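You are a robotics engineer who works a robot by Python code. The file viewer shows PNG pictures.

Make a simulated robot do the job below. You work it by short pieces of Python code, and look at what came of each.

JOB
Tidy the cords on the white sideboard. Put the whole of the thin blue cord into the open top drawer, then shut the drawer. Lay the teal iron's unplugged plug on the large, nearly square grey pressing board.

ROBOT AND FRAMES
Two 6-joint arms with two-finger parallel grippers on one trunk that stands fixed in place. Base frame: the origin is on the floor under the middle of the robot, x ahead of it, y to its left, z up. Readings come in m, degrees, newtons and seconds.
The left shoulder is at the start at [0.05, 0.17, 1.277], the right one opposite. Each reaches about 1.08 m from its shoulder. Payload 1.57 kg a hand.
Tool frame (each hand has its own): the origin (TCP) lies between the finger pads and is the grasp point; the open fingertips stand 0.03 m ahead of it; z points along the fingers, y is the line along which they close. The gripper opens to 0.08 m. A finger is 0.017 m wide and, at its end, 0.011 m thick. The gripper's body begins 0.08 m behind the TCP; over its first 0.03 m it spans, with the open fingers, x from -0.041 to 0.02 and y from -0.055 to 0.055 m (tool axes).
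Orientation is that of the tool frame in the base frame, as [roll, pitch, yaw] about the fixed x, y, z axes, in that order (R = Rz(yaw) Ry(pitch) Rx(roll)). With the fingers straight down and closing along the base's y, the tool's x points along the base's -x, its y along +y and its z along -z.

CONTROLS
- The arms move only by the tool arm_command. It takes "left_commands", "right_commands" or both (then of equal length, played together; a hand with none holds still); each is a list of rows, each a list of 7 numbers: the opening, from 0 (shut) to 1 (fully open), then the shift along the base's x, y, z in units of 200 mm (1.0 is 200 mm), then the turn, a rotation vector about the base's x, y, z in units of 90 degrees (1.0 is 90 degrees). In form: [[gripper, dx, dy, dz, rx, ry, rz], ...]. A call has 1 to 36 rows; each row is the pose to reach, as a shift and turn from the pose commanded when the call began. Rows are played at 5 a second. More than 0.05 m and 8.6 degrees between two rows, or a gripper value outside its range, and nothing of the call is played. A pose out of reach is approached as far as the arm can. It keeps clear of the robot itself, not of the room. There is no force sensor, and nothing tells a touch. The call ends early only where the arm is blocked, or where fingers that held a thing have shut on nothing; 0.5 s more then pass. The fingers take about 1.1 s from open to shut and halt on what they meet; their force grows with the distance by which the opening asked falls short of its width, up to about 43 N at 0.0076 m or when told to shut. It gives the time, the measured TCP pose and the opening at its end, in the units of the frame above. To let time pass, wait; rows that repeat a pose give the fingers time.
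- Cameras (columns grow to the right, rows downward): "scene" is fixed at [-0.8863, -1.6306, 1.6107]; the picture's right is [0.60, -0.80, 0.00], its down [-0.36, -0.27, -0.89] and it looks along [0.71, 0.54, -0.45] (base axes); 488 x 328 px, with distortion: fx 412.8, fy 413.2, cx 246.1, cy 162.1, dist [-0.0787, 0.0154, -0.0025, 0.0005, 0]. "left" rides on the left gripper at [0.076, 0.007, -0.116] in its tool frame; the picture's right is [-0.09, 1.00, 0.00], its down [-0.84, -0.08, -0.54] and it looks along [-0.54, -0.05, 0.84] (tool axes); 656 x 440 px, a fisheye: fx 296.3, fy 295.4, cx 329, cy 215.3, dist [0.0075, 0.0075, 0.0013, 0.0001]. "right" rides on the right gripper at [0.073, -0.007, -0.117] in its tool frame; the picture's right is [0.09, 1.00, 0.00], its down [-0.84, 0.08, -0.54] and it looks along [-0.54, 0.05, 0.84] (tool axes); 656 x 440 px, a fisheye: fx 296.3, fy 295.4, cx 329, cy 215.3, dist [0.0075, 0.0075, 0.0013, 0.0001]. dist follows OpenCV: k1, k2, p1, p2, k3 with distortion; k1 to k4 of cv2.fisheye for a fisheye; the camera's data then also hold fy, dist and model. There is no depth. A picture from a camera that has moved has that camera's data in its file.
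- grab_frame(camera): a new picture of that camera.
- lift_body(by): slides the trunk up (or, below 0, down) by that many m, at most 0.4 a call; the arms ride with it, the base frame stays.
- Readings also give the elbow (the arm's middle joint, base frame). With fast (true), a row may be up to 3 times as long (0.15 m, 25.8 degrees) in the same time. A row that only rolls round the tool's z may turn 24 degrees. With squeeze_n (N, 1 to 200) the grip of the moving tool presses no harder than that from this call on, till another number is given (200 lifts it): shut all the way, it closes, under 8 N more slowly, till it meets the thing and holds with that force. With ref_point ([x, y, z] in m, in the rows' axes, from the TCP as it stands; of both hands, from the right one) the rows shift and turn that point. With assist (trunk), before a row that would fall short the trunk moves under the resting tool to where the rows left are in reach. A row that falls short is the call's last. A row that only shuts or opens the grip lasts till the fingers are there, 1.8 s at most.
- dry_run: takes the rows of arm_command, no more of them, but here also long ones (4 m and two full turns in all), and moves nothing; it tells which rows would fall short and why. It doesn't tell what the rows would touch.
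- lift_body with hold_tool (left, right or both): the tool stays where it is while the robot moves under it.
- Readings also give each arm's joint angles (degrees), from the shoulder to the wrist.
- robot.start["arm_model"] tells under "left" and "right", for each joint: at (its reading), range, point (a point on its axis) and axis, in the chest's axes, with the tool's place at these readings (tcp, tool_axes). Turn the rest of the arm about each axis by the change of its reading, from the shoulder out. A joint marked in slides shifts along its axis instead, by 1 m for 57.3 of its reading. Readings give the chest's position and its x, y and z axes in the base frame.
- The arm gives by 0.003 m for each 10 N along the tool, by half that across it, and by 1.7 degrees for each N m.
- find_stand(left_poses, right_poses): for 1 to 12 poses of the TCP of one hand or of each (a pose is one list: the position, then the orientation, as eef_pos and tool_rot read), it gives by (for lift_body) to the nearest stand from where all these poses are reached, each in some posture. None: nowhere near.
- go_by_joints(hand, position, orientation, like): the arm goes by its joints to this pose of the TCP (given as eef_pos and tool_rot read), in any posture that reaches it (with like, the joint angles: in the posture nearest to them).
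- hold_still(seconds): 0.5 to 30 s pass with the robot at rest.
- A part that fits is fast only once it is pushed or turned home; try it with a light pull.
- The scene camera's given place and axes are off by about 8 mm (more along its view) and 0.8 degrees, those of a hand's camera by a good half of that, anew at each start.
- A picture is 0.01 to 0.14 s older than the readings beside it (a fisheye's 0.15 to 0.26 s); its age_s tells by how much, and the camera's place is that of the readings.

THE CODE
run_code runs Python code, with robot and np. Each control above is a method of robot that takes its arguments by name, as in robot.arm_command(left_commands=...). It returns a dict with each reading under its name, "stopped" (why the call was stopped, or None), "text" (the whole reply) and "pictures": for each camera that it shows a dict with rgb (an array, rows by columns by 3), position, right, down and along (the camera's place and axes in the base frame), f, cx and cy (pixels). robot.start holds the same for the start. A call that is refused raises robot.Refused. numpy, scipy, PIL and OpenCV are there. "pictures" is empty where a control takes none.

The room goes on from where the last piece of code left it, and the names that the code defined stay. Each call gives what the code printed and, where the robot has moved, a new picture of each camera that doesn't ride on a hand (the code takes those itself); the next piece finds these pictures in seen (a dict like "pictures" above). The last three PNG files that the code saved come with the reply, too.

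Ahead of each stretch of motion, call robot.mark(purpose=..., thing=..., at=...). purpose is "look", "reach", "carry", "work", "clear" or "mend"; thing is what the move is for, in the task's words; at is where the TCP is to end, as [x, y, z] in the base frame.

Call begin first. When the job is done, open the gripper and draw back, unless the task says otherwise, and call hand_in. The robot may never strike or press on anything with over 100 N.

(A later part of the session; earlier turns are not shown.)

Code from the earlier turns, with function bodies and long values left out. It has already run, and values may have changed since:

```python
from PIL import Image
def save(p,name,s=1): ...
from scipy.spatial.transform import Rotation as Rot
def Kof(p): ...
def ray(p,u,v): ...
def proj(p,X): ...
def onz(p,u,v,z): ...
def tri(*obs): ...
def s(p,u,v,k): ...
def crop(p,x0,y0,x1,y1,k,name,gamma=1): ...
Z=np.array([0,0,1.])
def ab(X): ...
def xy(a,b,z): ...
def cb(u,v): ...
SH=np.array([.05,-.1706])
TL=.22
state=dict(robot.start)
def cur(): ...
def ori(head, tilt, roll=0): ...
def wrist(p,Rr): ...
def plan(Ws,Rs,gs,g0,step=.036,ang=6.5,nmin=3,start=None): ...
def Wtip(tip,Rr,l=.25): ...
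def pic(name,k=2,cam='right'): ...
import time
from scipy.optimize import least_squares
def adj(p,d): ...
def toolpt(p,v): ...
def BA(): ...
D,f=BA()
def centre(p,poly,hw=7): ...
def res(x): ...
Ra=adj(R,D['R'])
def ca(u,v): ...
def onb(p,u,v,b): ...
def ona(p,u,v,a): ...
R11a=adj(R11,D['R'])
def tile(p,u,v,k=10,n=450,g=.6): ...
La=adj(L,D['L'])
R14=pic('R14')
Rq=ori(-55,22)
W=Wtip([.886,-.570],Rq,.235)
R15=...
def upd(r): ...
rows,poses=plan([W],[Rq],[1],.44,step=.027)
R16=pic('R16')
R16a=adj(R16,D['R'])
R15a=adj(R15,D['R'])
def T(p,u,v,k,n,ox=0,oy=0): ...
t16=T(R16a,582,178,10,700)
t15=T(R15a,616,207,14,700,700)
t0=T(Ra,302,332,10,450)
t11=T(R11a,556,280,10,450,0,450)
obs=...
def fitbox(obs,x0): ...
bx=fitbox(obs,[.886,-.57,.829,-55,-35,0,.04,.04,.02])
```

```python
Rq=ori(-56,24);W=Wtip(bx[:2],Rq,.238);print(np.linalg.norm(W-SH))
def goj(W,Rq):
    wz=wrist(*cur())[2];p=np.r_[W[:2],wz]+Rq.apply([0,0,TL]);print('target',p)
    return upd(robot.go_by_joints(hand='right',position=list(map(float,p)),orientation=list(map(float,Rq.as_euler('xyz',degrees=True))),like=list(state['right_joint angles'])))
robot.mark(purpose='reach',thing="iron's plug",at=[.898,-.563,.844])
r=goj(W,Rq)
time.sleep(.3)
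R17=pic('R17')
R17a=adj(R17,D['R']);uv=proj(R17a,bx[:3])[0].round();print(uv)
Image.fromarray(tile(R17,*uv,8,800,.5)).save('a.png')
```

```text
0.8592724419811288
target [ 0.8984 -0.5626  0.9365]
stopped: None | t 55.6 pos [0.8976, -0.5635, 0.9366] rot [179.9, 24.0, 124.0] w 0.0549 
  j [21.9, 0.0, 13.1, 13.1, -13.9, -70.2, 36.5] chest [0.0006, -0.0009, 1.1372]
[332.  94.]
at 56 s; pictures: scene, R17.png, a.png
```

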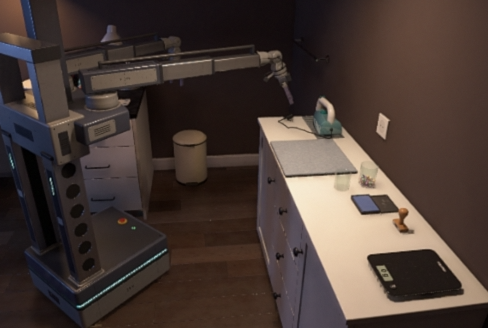

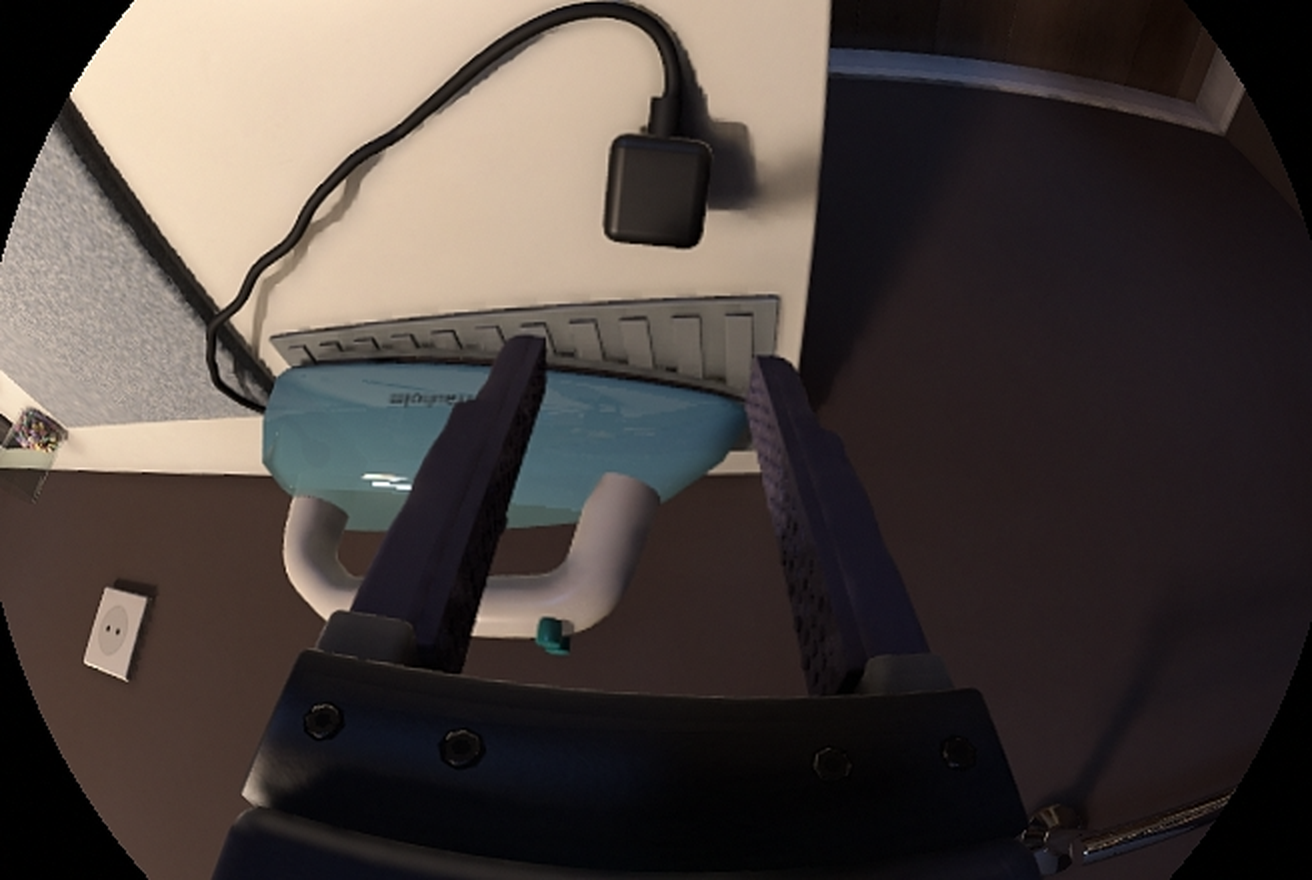

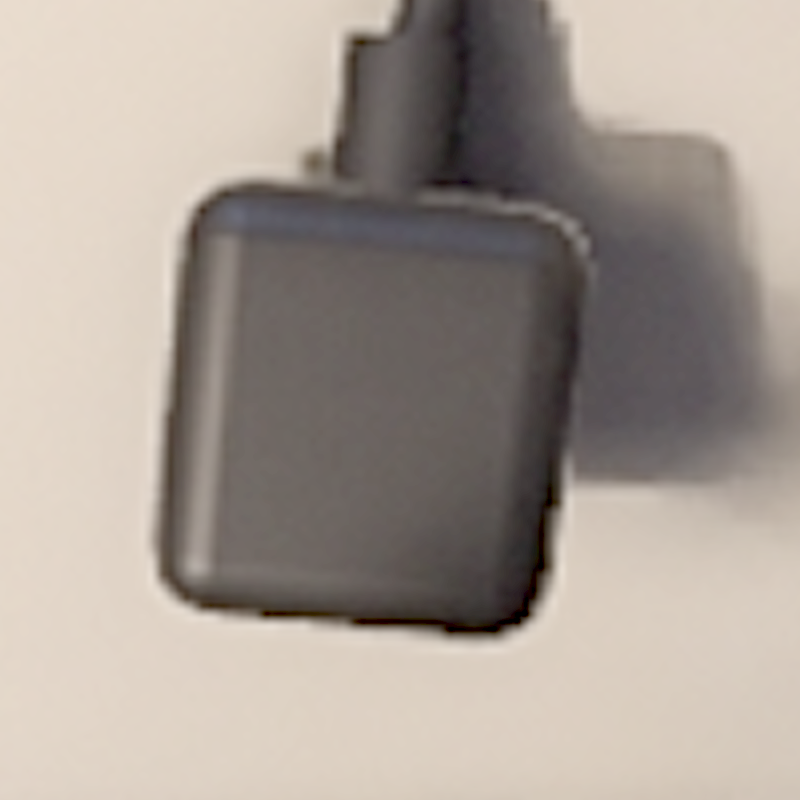

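```python
t17=T(R17a,332,94,8,800)
obs2=obs+[((-1,-1,1),t17(190,195)),((-1,1,1),t17(590,225)),((1,-1,1),t17(152,605)),((1,1,1),t17(545,638))]
bx=fitbox(obs2,bx)
p,q=cur();e=q.inv().apply(bx[:3]-(p-Z*.094));print(e)
if abs(e[1])<.006 and abs(e[0])<.008:
    r=upd(robot.lift_body(by=-.094))
    time.sleep(.3)
    R18=pic('R18')
```

```text
17.163268296120975 [  0.8993  -0.5694   0.8293 -56.5544 -29.7904  -2.3305   0.037    0.0338
   0.0192] [0.2333 1.0386 0.8293]
[ 0.     -0.0019  0.0146]
stopped: None | t 57.3 pos [0.8969, -0.5625, 0.8415] rot [179.8, 24.1, 124.1] w 0.0549 
  j [21.9, 0.0, 13.1, 13.1, -14.0, -70.2, 36.5] chest [0.0, -0.0007, 1.0439]
at 57 s; pictures: scene, R18.png
```

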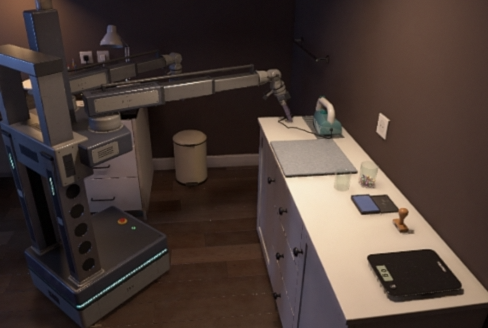

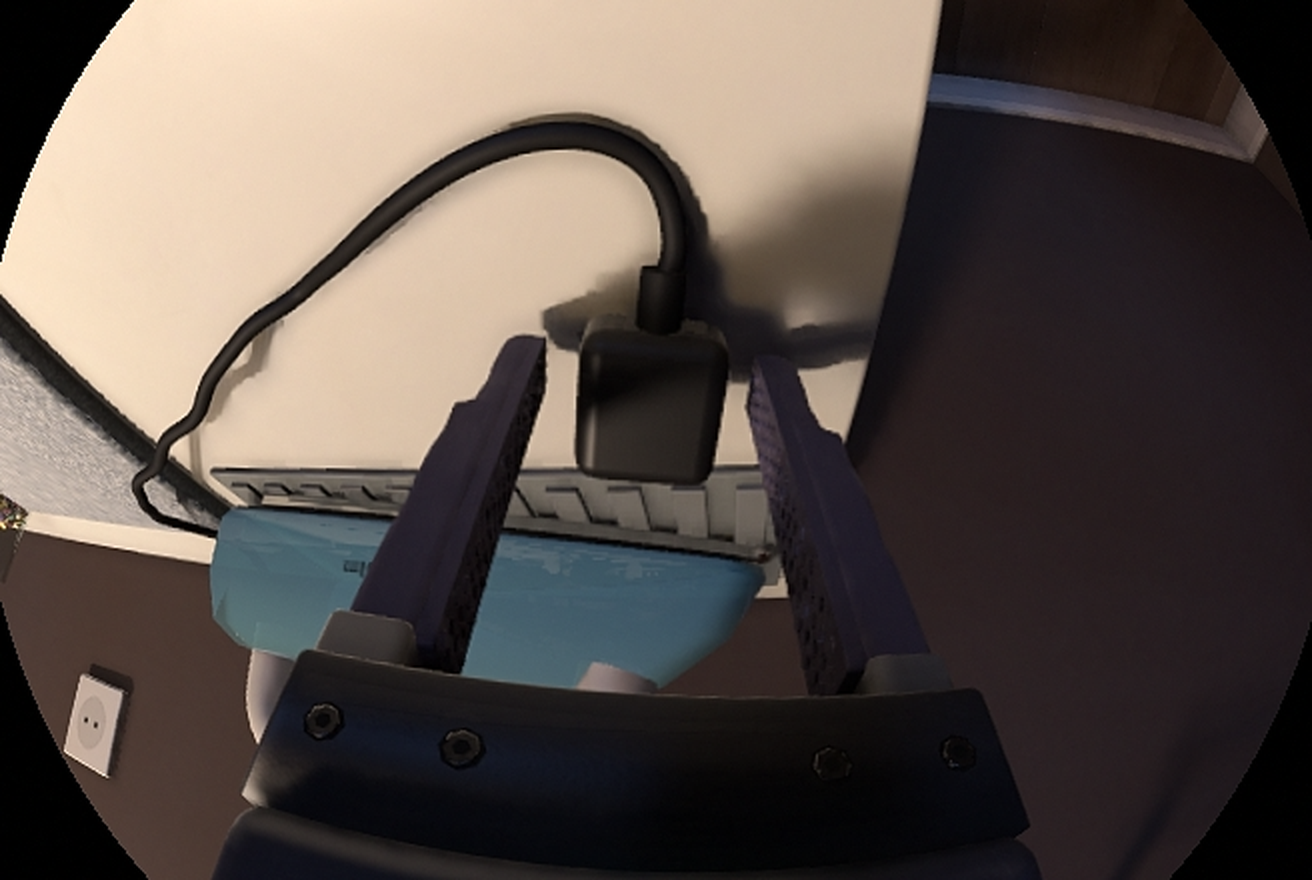

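```python
r=upd(robot.arm_command(right_commands=[[0,0,0,0,0,0,0]],squeeze_n=30))
robot.mark(purpose='carry',thing="iron's plug",at=list(map(float,xy(-.18,.995,.855))))
if .02<state['right_grip_width']<.045:
    r=upd(robot.lift_body(by=.05))
R19=pic('R19')
for dz in np.arange(-8,9,1):
    print(dz,robot.dry_run(right_commands=[[0,-.05,0,dz/200,0,0,0]])['text'][:125])
Rm=ori(0,20);Wm=Wtip(xy(.03,.955,0),Rm,.235)
Re=ori(50,20);We=Wtip(xy(-.175,.995,0),Re,.235);print(np.linalg.norm(We-SH))
rows,poses=plan([Wm,We],[Rm,Re],[0,0],0,step=.022,ang=5)
print(len(rows),robot.dry_run(right_commands=rows)['text'])
print([(ab(p+q.apply([0,0,.015])).round(3).tolist(),float(np.linalg.norm(wrist(p,q)[:2]-SH).round(3))) for p,q in poses][::2])
```

```text
stopped: None | t 59.2 pos [0.8986, -0.5618, 0.841] rot [-180.0, 24.0, 124.0] w 0.0352 
  j [21.7, 0.0, 13.1, 13.1, -14.1, -70.3, 36.6] chest [0.0002, -0.0007, 1.0438]
  !! right joints allow a turn about the tool's z of: [130.0, -210.0]
stopped: None | t 60.5 pos [0.8988, -0.5617, 0.8913] rot [-179.8, 23.9, 124.1] w 0.0352 
  j [21.7, 0.0, 13.1, 13.1, -14.0, -70.4, 36.6] chest [0.0017, -0.0006, 1.0941]
-8 right hand would fall short: row 1 (row 1: the arm is stretched; short by 0.011 m and 0.0 degrees; no clear posture reaches t
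-7 right hand would fall short: row 1 (row 1: the arm is stretched; short by 0.011 m and 0.0 degrees; no clear posture reaches t
-6 right hand would fall short: row 1 (row 1: the arm is stretched; short by 0.009 m and 0.0 degrees; no clear posture reaches t
-5 right hand would fall short: row 1 (row 1: the arm is stretched; short by 0.009 m and 0.0 degrees; no clear posture reaches t
-4 right hand would fall short: row 1 (row 1: the arm is stretched; short by 0.007 m and 0.0 degrees; no clear posture reaches t
-3 every row is in reach
-2 every row is in reach
-1 every row is in reach
0 every row is in reach
1 every row is in reach
2 every row is in reach
3 right hand would fall short: row 1 (row 1: the arm is stretched; short by 0.007 m and 0.0 degrees; no clear posture reaches t
4 right hand would fall short: row 1 (row 1: the arm is stretched; short by 0.008 m and 0.0 degrees; no clear posture reaches t
5 right hand would fall short: row 1 (row 1: the arm is stretched; short by 0.009 m and 0.0 degrees; no clear posture reaches t
6 right hand would fall short: row 1 (row 1: the arm is stretched; short by 0.01 m and 0.0 degrees; no clear posture reaches th
7 right hand would fall short: row 1 (row 1: the arm is stretched; short by 0.011 m and 0.0 degrees; no clear posture reaches t
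8 right hand would fall short: row 1 (row 1: the arm is stretched; short by 0.012 m and 0.0 degrees; no clear posture reaches t
0.8628873837005566
24 every row is in reach
[([0.231, 1.036, 0.877], 0.854), ([0.201, 1.022, 0.876], 0.826), ([0.166, 1.005, 0.875], 0.797), ([0.131, 0.988, 0.874], 0.773), ([0.096, 0.973, 0.873], 0.755), ([0.06, 0.961, 0.872], 0.745), ([0.023, 0.955, 0.872], 0.745), ([-0.013, 0.956, 0.872], 0.755), ([-0.051, 0.961, 0.872], 0.773), ([-0.09, 0.97, 0.872], 0.798), ([-0.13, 0.982, 0.872], 0.828), ([-0.167, 0.993, 0.872], 0.857)]
at 60 s; pictures: scene, R19.png
```

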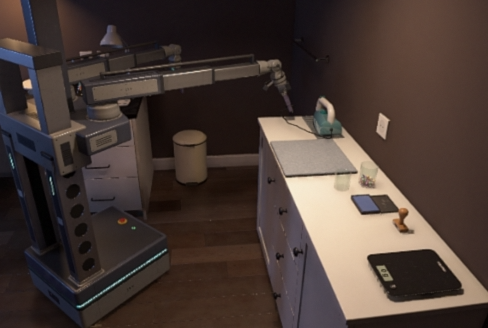

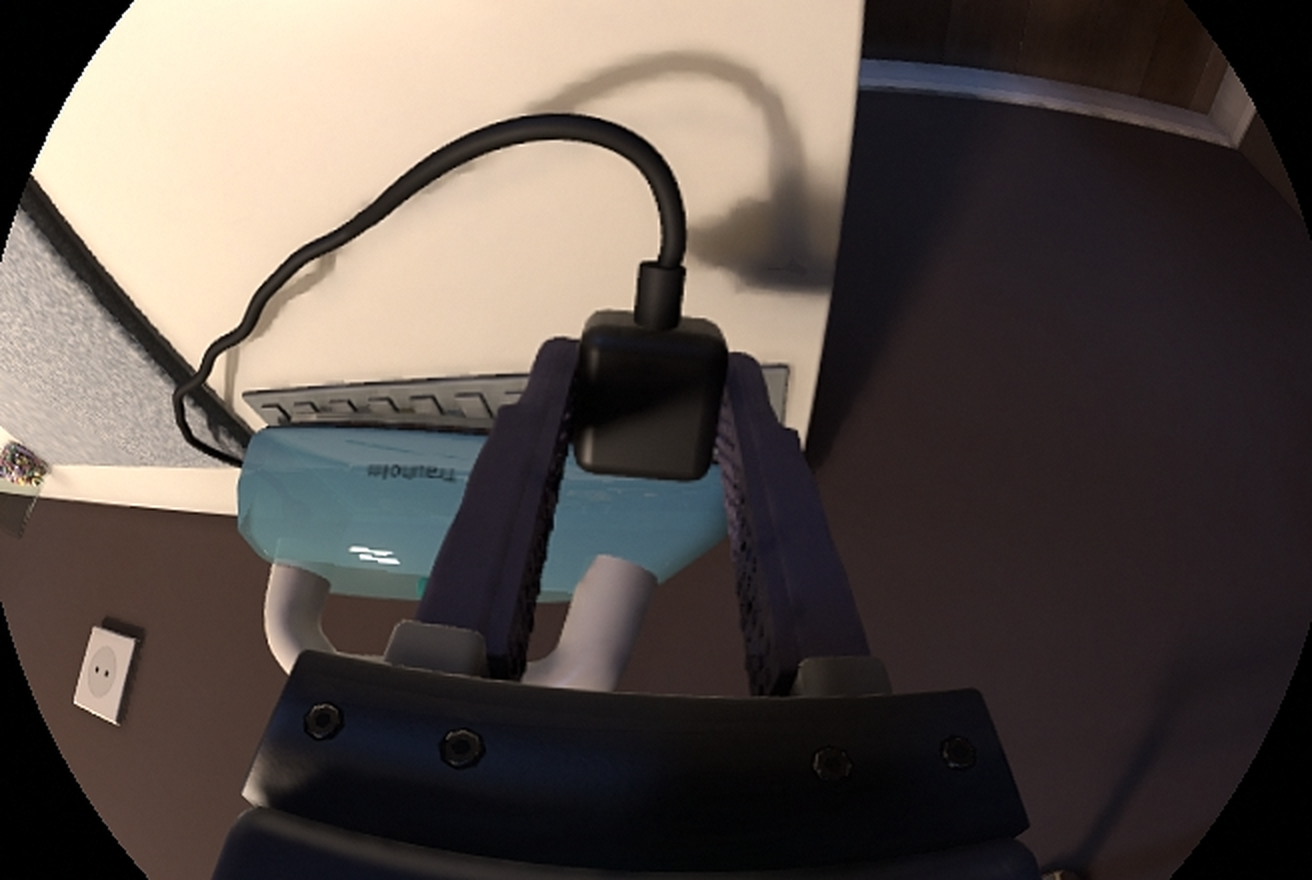

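```python
for row in rows: row[3]-=.0005/.2
r=upd(robot.arm_command(right_commands=rows))
time.sleep(.3)
R20=pic('R20')
S20=robot.grab_frame(camera='scene')['pictures']['scene']
crop(S20,250,85,390,195,9,'b.png',.8)
```

```text
stopped: None | t 64.9 pos [0.6222, -0.7446, 0.8852] rot [179.8, 19.9, -152.1] w 0.0352 
  j [50.3, 0.0, 11.2, 11.2, 19.6, -86.1, -78.9] chest [0.0024, -0.0012, 1.0945]
  !! right hand out of reach, approached as far as the arm can: row 19 (row 19: the arm can't take that pose from this posture; short by 0.01 m and 2.0 degrees)
  !! right joints allow a turn about the tool's z of: [250.0, -90.0]
at 65 s; pictures: scene, R20.png, b.png
```

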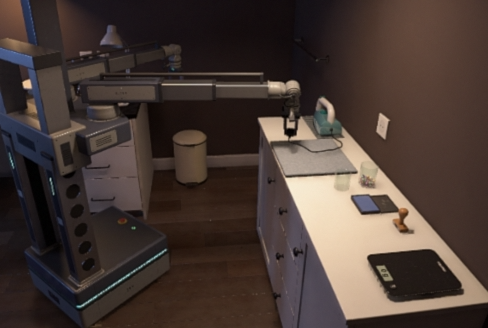

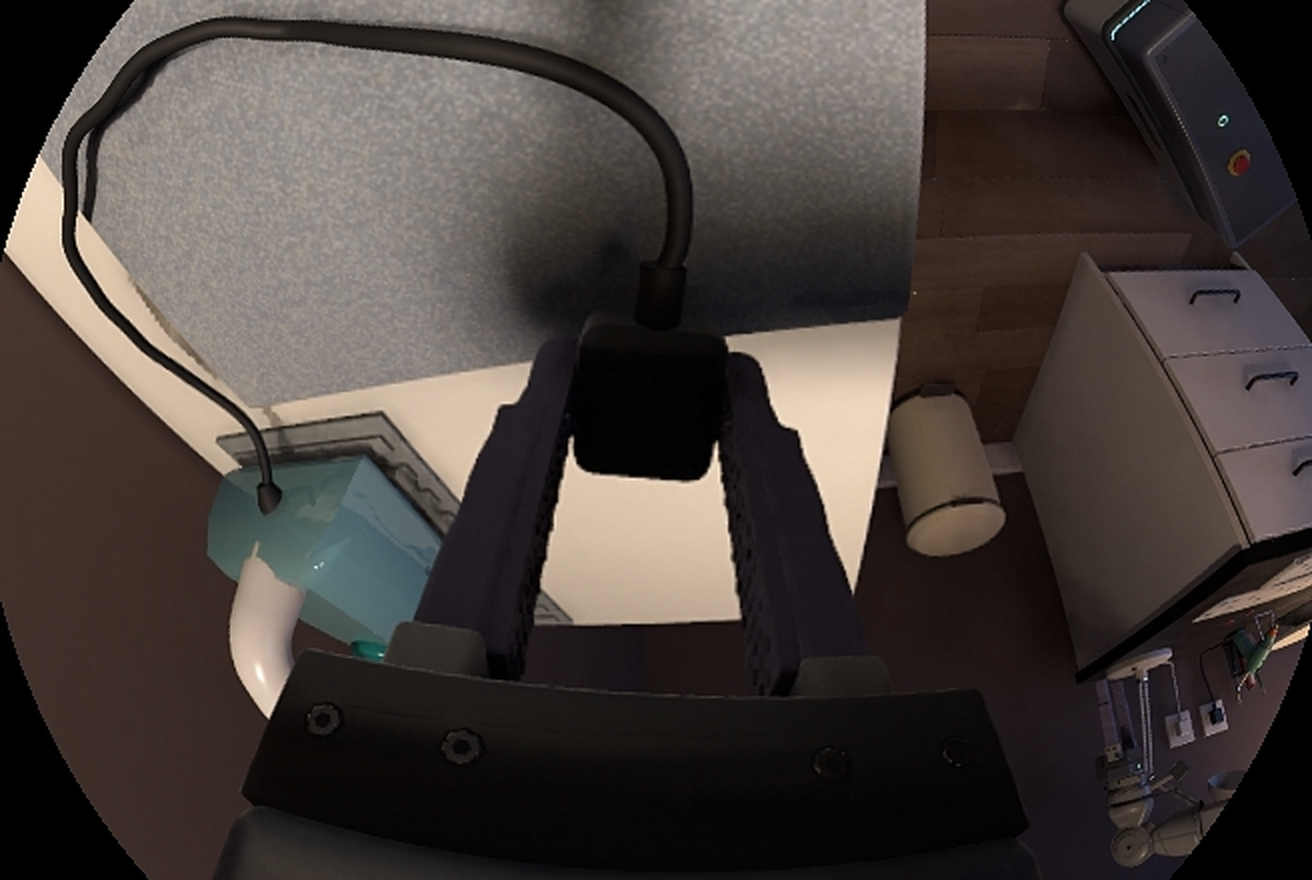

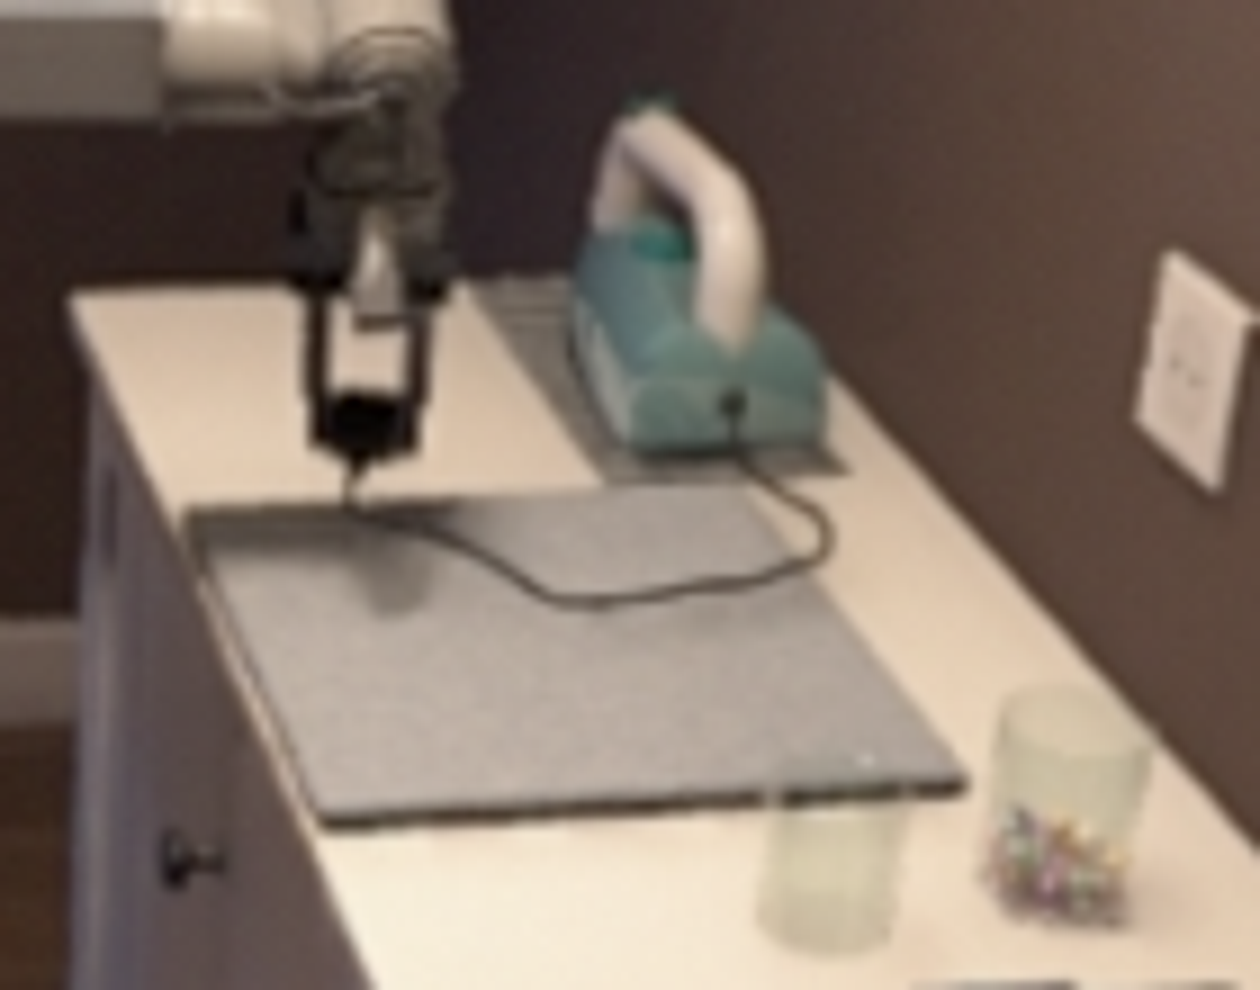

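```python
r=goj(We,Re)
time.sleep(.3)
R21=pic('R21')
print('board',tri(s(R16a,72,135,2),s(R15a,481,143,2),s(adj(R14,D['R']),706,183,2)))
dz=.8415+.012-state['right_eef_pos'][2];print(dz)
r=upd(robot.lift_body(by=float(dz)))
time.sleep(.3)
R22=pic('R22')
S22=robot.grab_frame(camera='scene')['pictures']['scene']
crop(S22,250,85,390,195,9,'b.png',.8)
```

```text
target [ 0.5765 -0.8312  0.8853]
stopped: None | t 66.1 pos [0.5768, -0.8322, 0.8863] rot [-180.0, 19.9, -129.9] w 0.0352 
  j [56.4, 0.0, 13.2, 13.2, 19.2, -95.5, -105.7] chest [0.0024, -0.0012, 1.0945]
board (array([ 0.3583, -0.8922,  0.8108]), [0.0005, 0.0019, 0.0015])
-0.03279999999999994
stopped: None | t 67.4 pos [0.5747, -0.8328, 0.8565] rot [-179.6, 20.8, -130.0] w 0.0355 
  j [56.7, 0.0, 13.3, 13.3, 20.1, -95.5, -105.6] chest [-0.0009, 0.0012, 1.0608]
at 67 s; pictures: scene, R21.png, R22.png, b.png
```

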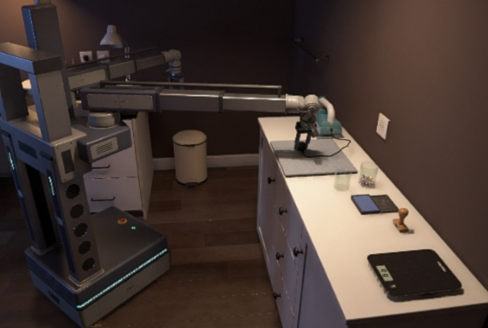

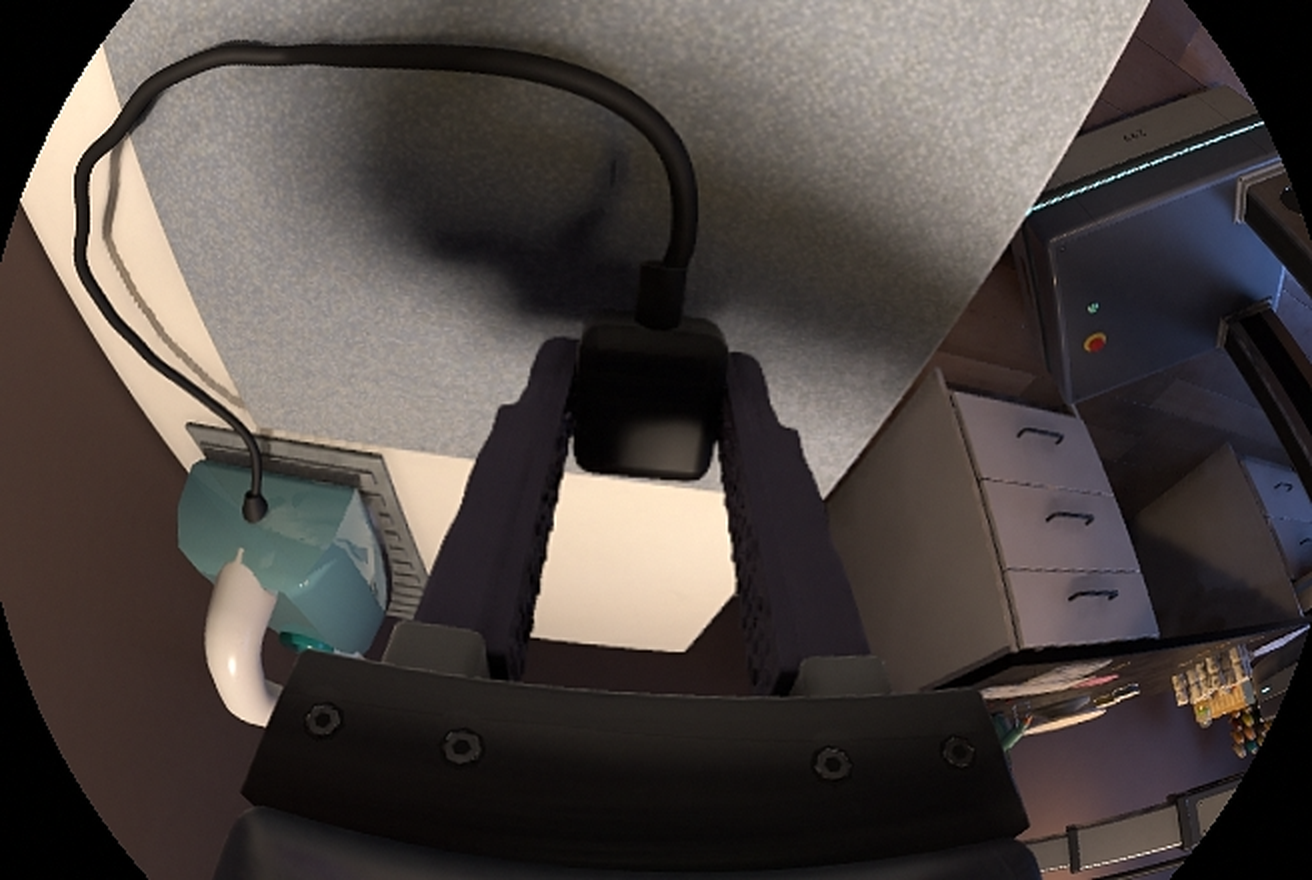

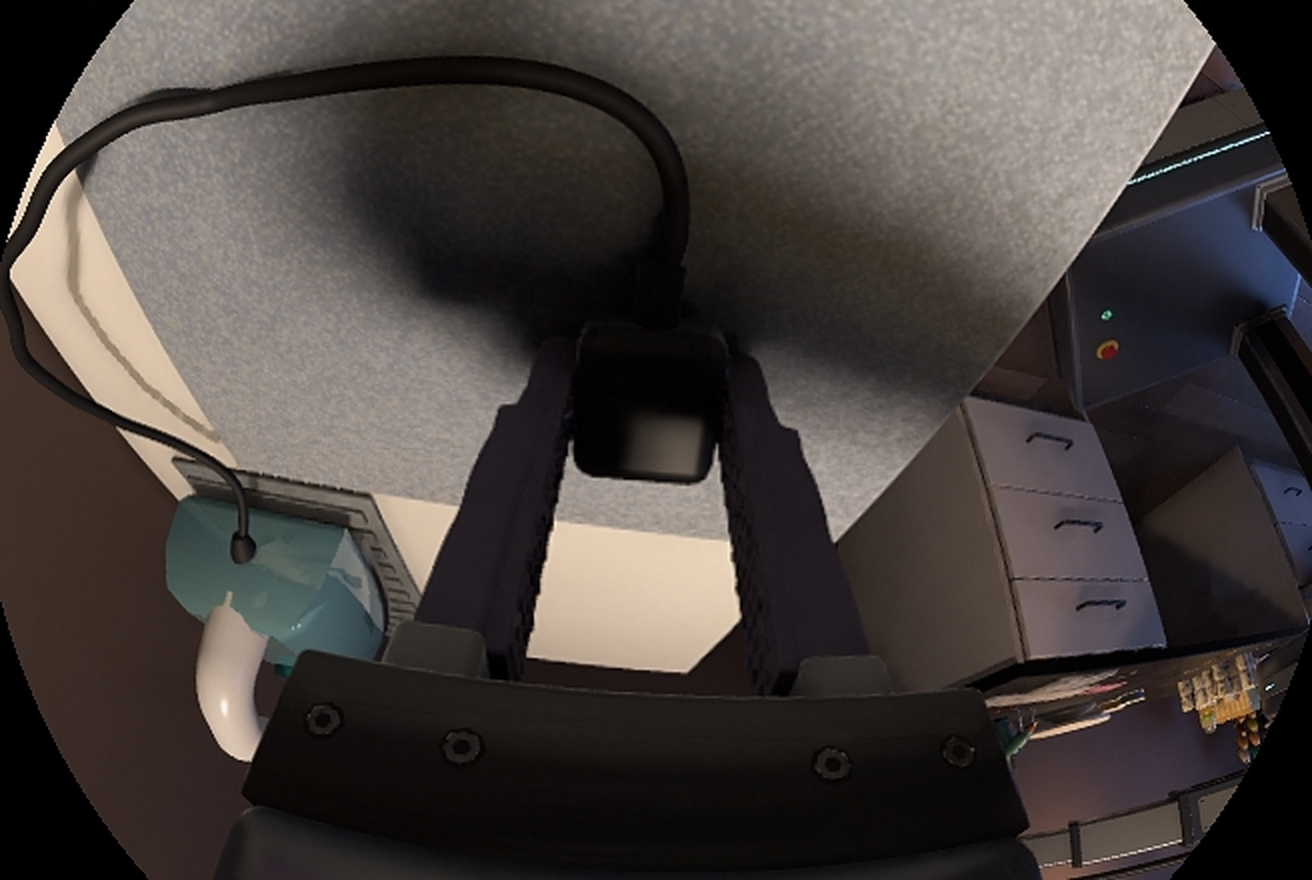

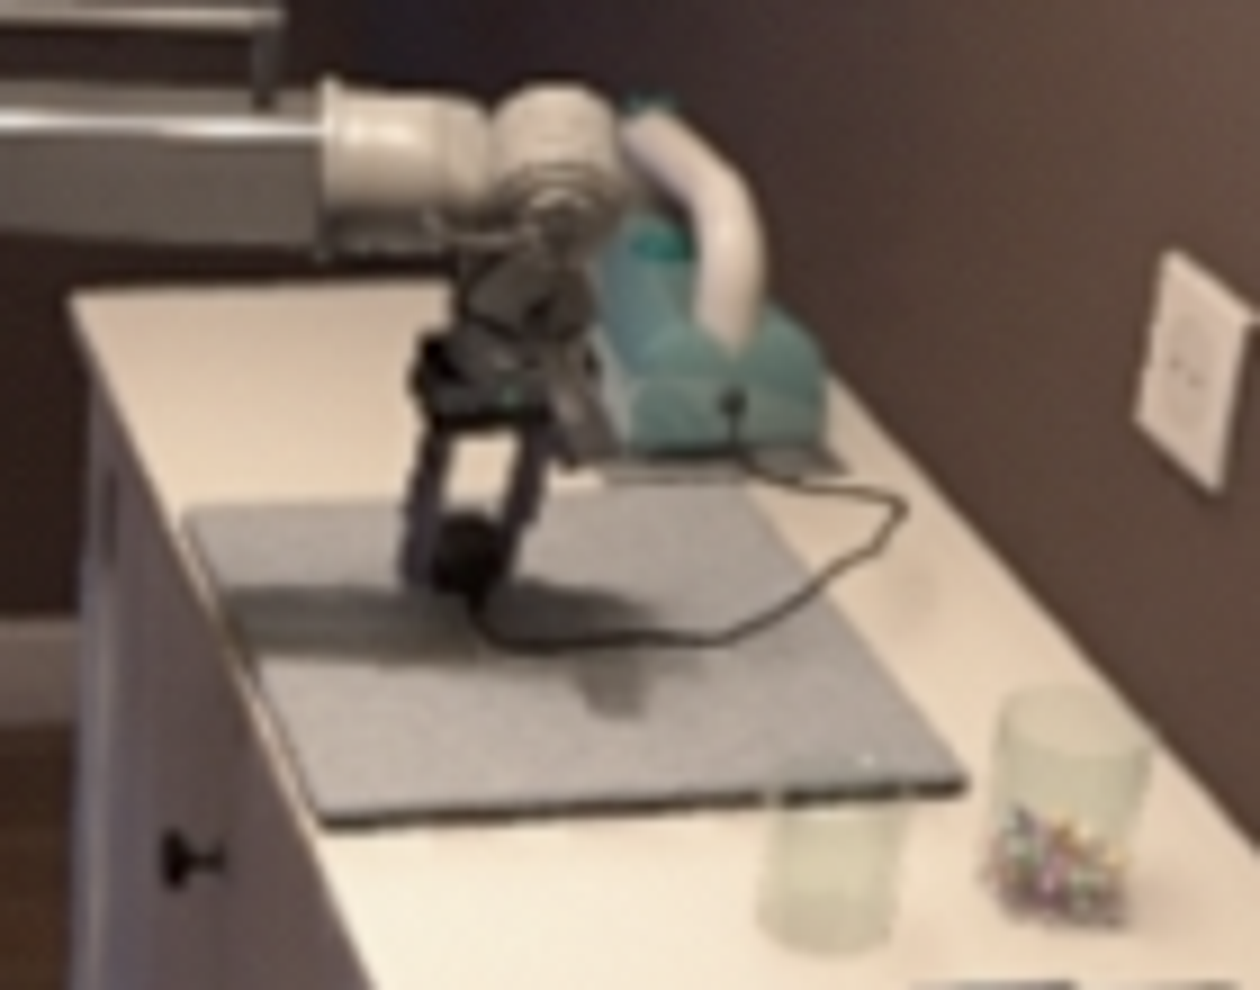

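```python
robot.mark(purpose='clear',thing="iron's plug",at=[.576,-.832,1.035])
r=upd(robot.arm_command(right_commands=[[g,0,0,0,0,0,0] for g in(.5,.65,1)]))
time.sleep(.4)
R23=pic('R23')
S23=robot.grab_frame(camera='scene')['pictures']['scene']
crop(S23,250,85,390,195,9,'b.png',.8)
```

```text
stopped: None | t 68.7 pos [0.5766, -0.8312, 0.8537] rot [-180.0, 19.9, -130.2] w 0.0801 
  j [56.3, 0.0, 13.2, 13.2, 19.2, -95.4, -105.3] chest [0.0006, -0.0011, 1.0612]
  !! right joints allow a turn about the tool's z of: [270.0, -60.0]
at 69 s; pictures: scene, R23.png, b.png
```

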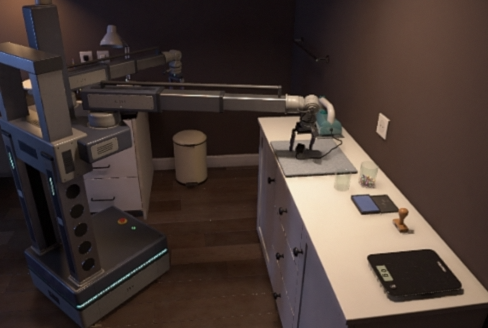

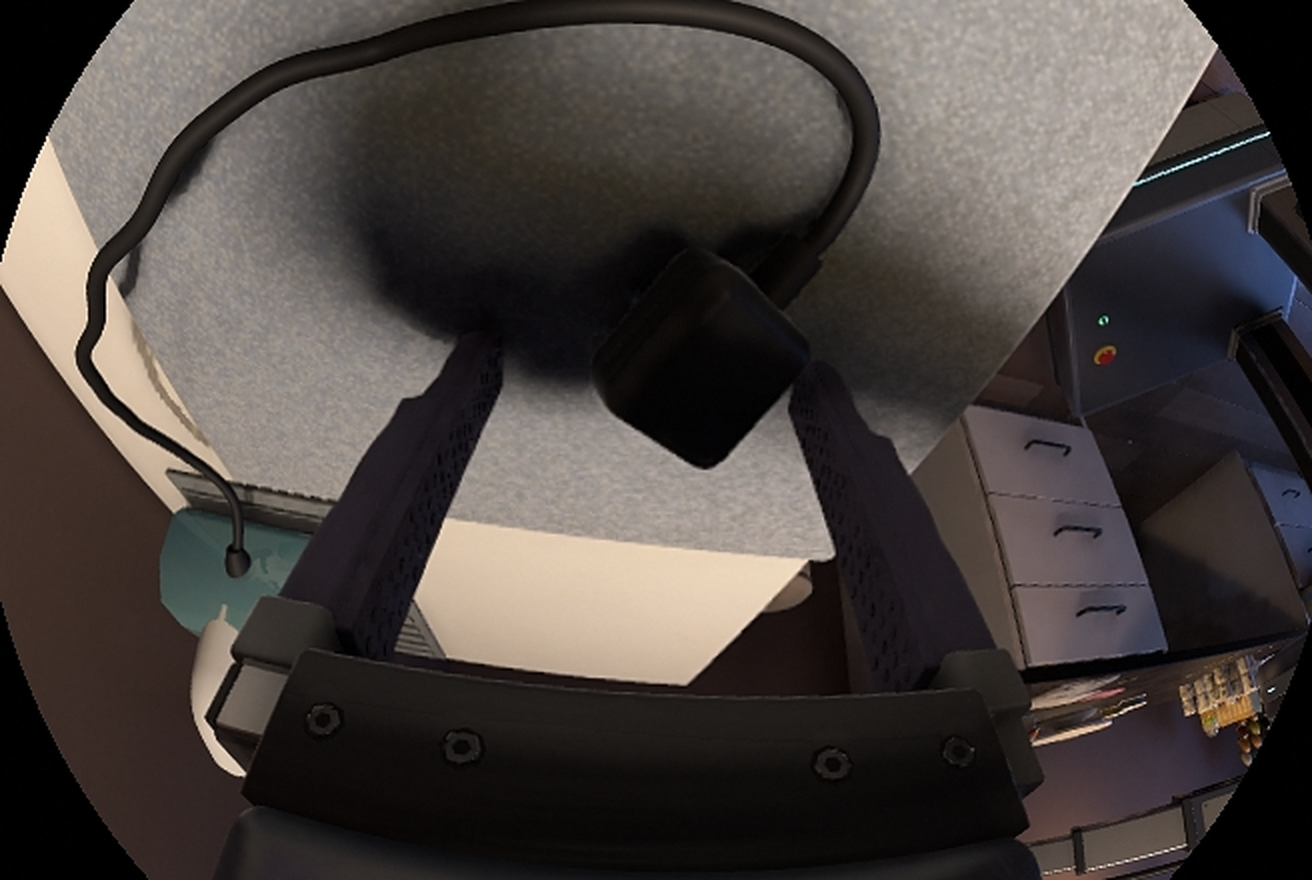

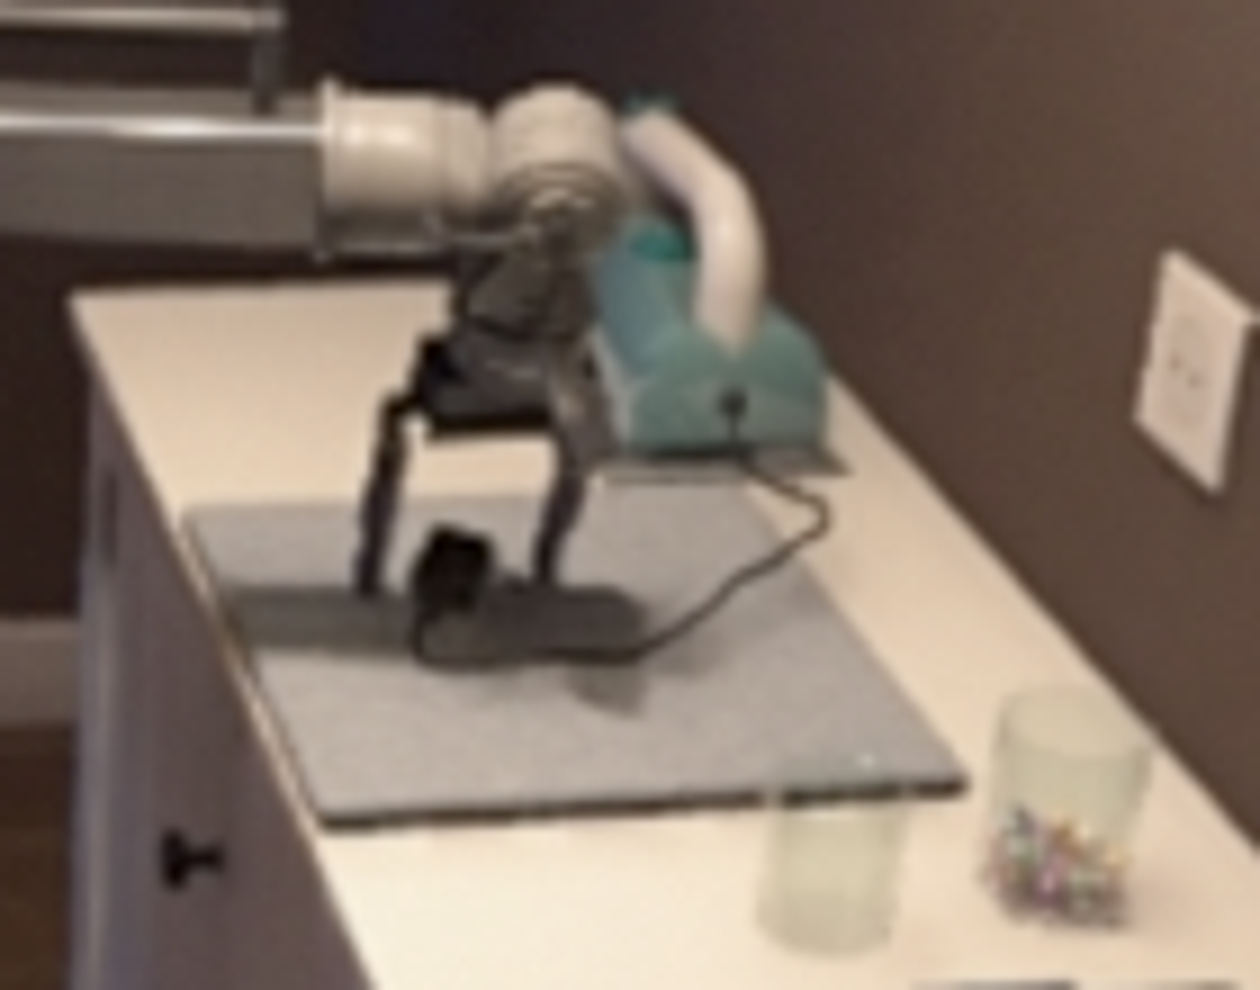

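```python
r=upd(robot.lift_body(by=.2))
time.sleep(.4)
R24=pic('R24')
time.sleep(1.8)
R25=pic('R25')
S25=robot.grab_frame(camera='scene')['pictures']['scene']
save(S25,'b.png',3)
```

```text
stopped: None | t 71.3 pos [0.5746, -0.8313, 1.0532] rot [-179.9, 19.9, -130.2] w 0.0801 
  j [56.4, 0.0, 13.2, 13.2, 19.2, -95.4, -105.3] chest [0.0007, -0.0017, 1.2612]
at 71 s; pictures: scene, R24.png, R25.png, b.png
```

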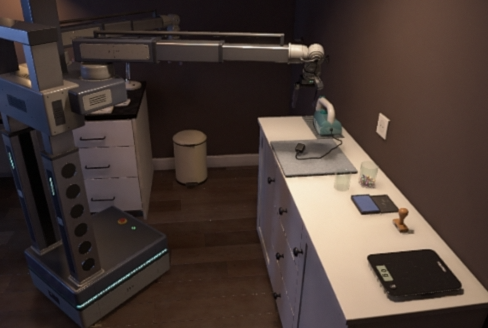

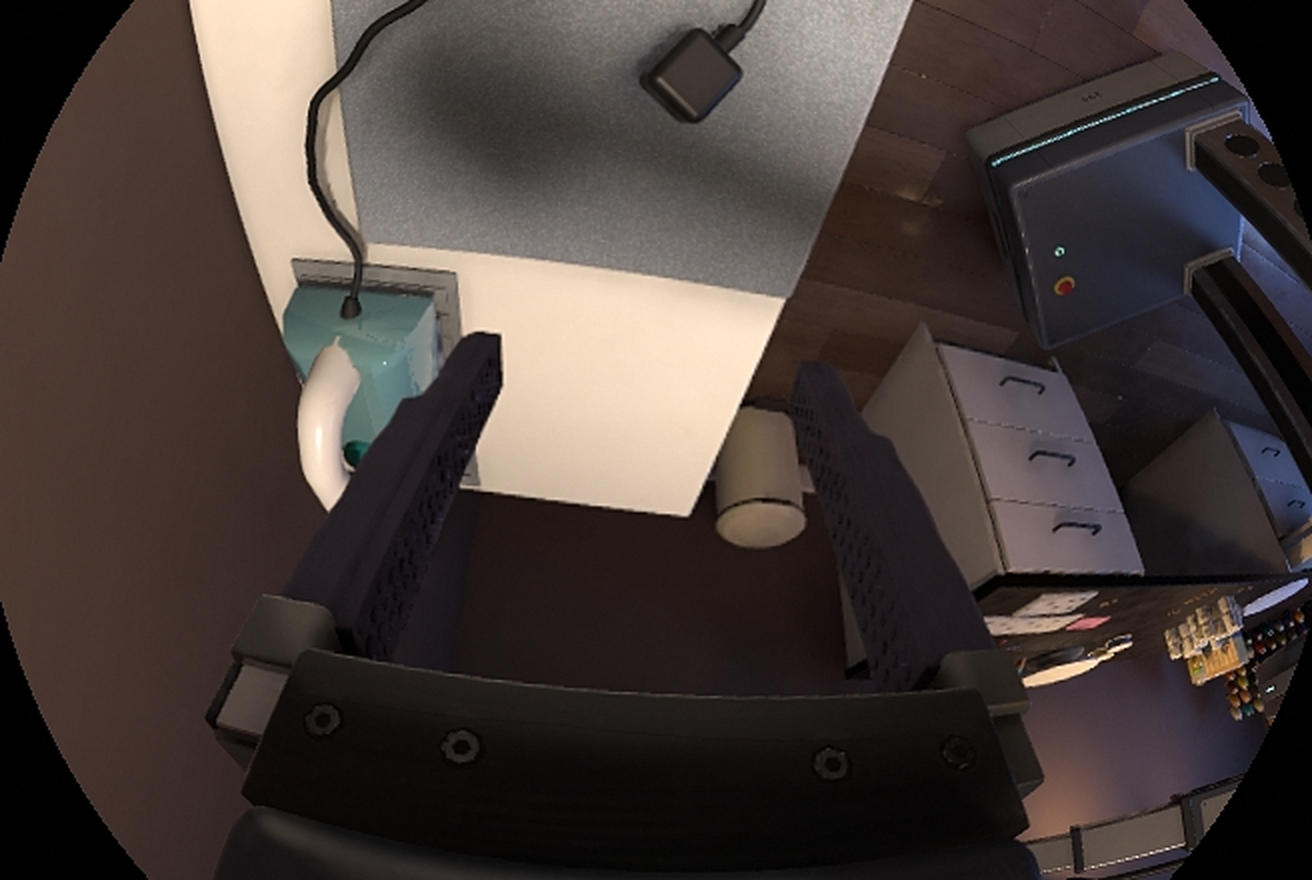

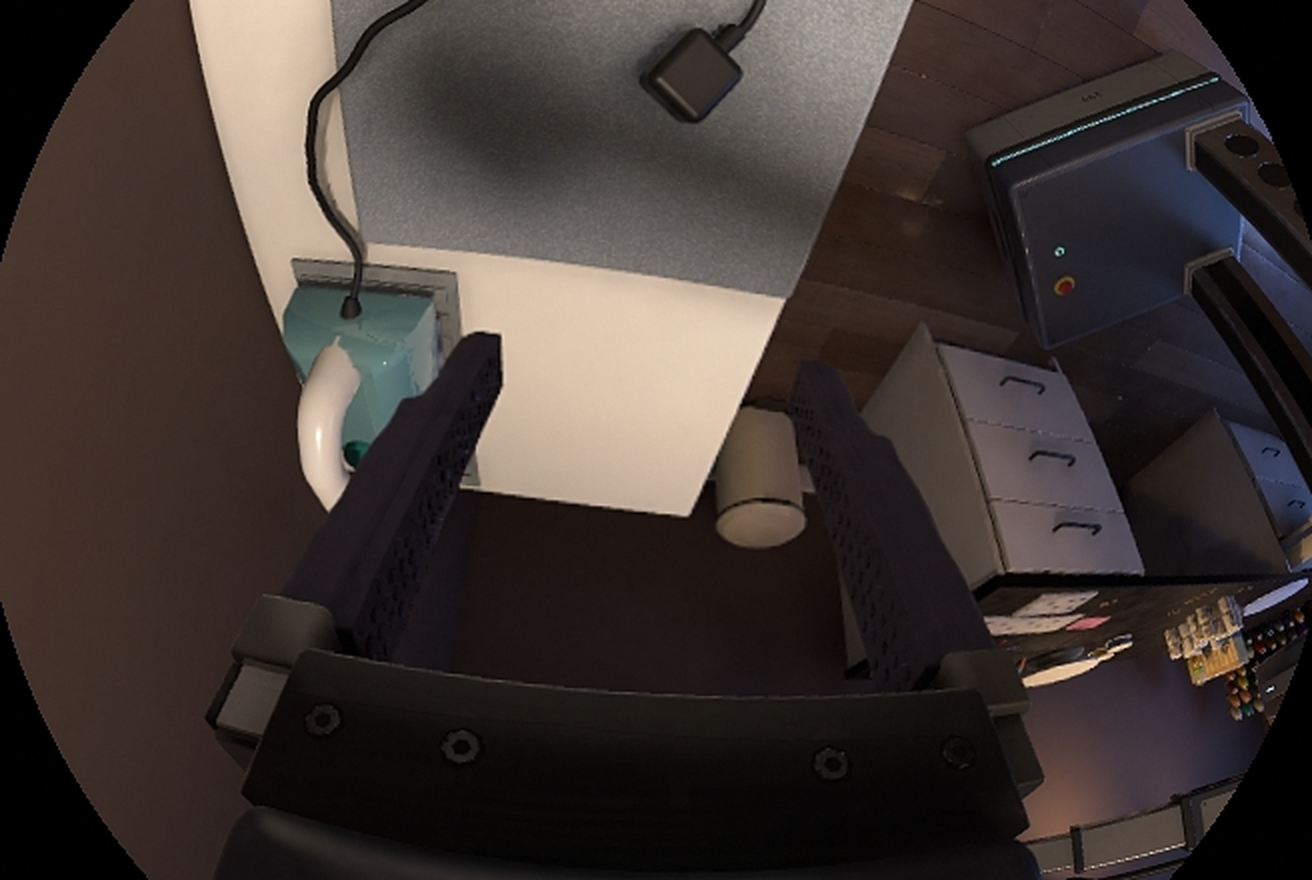

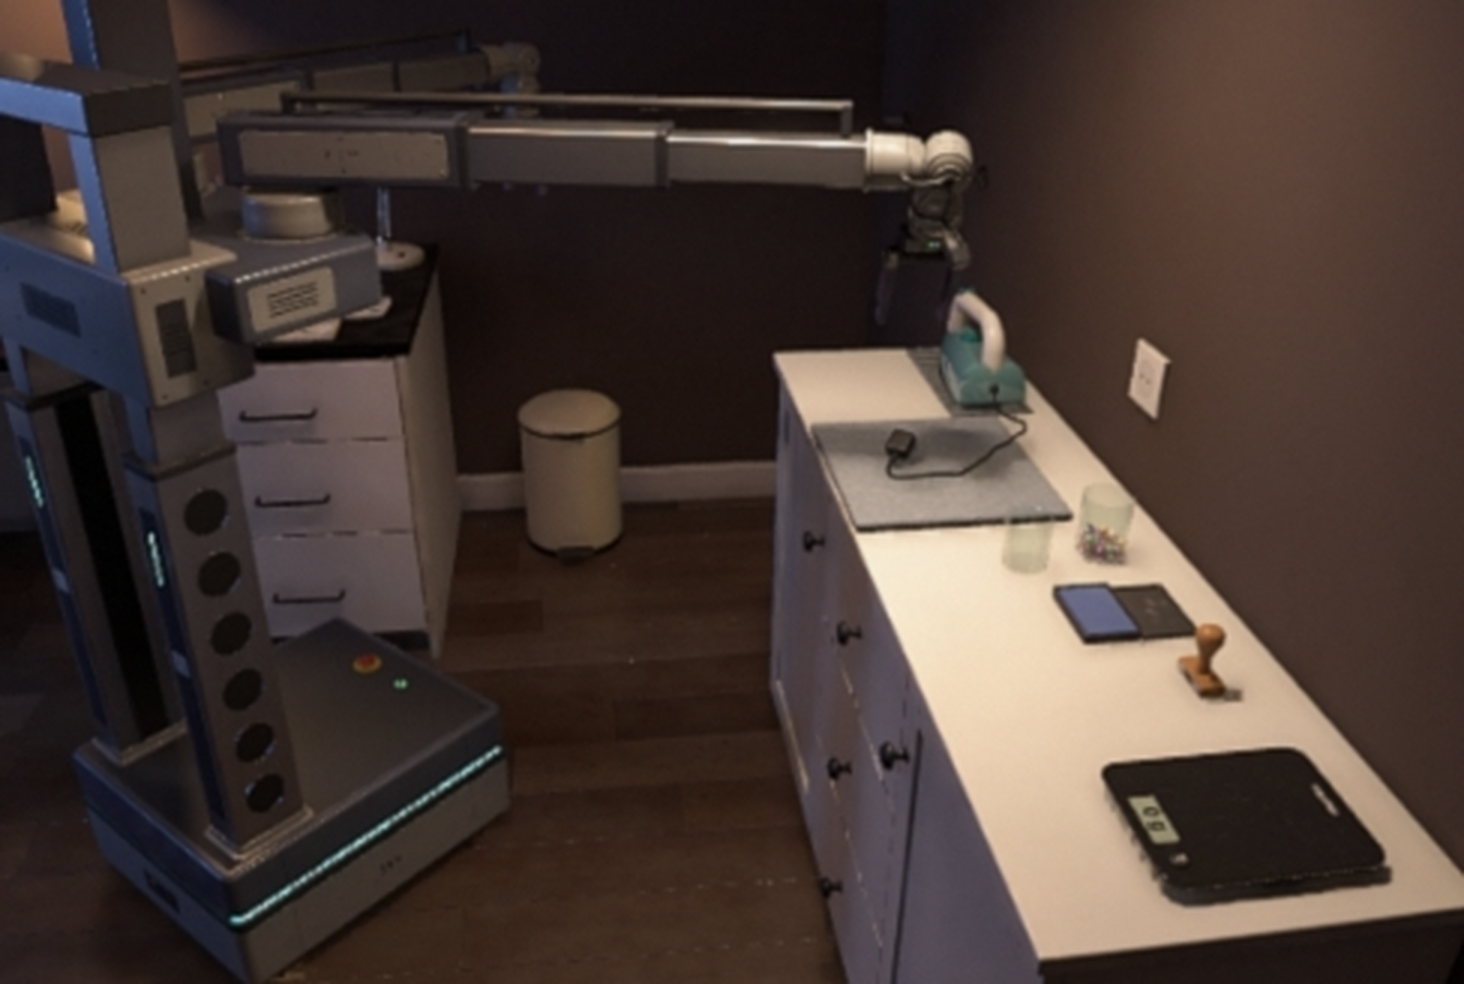

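Request:
hand_in()

```text
Handed in.
```

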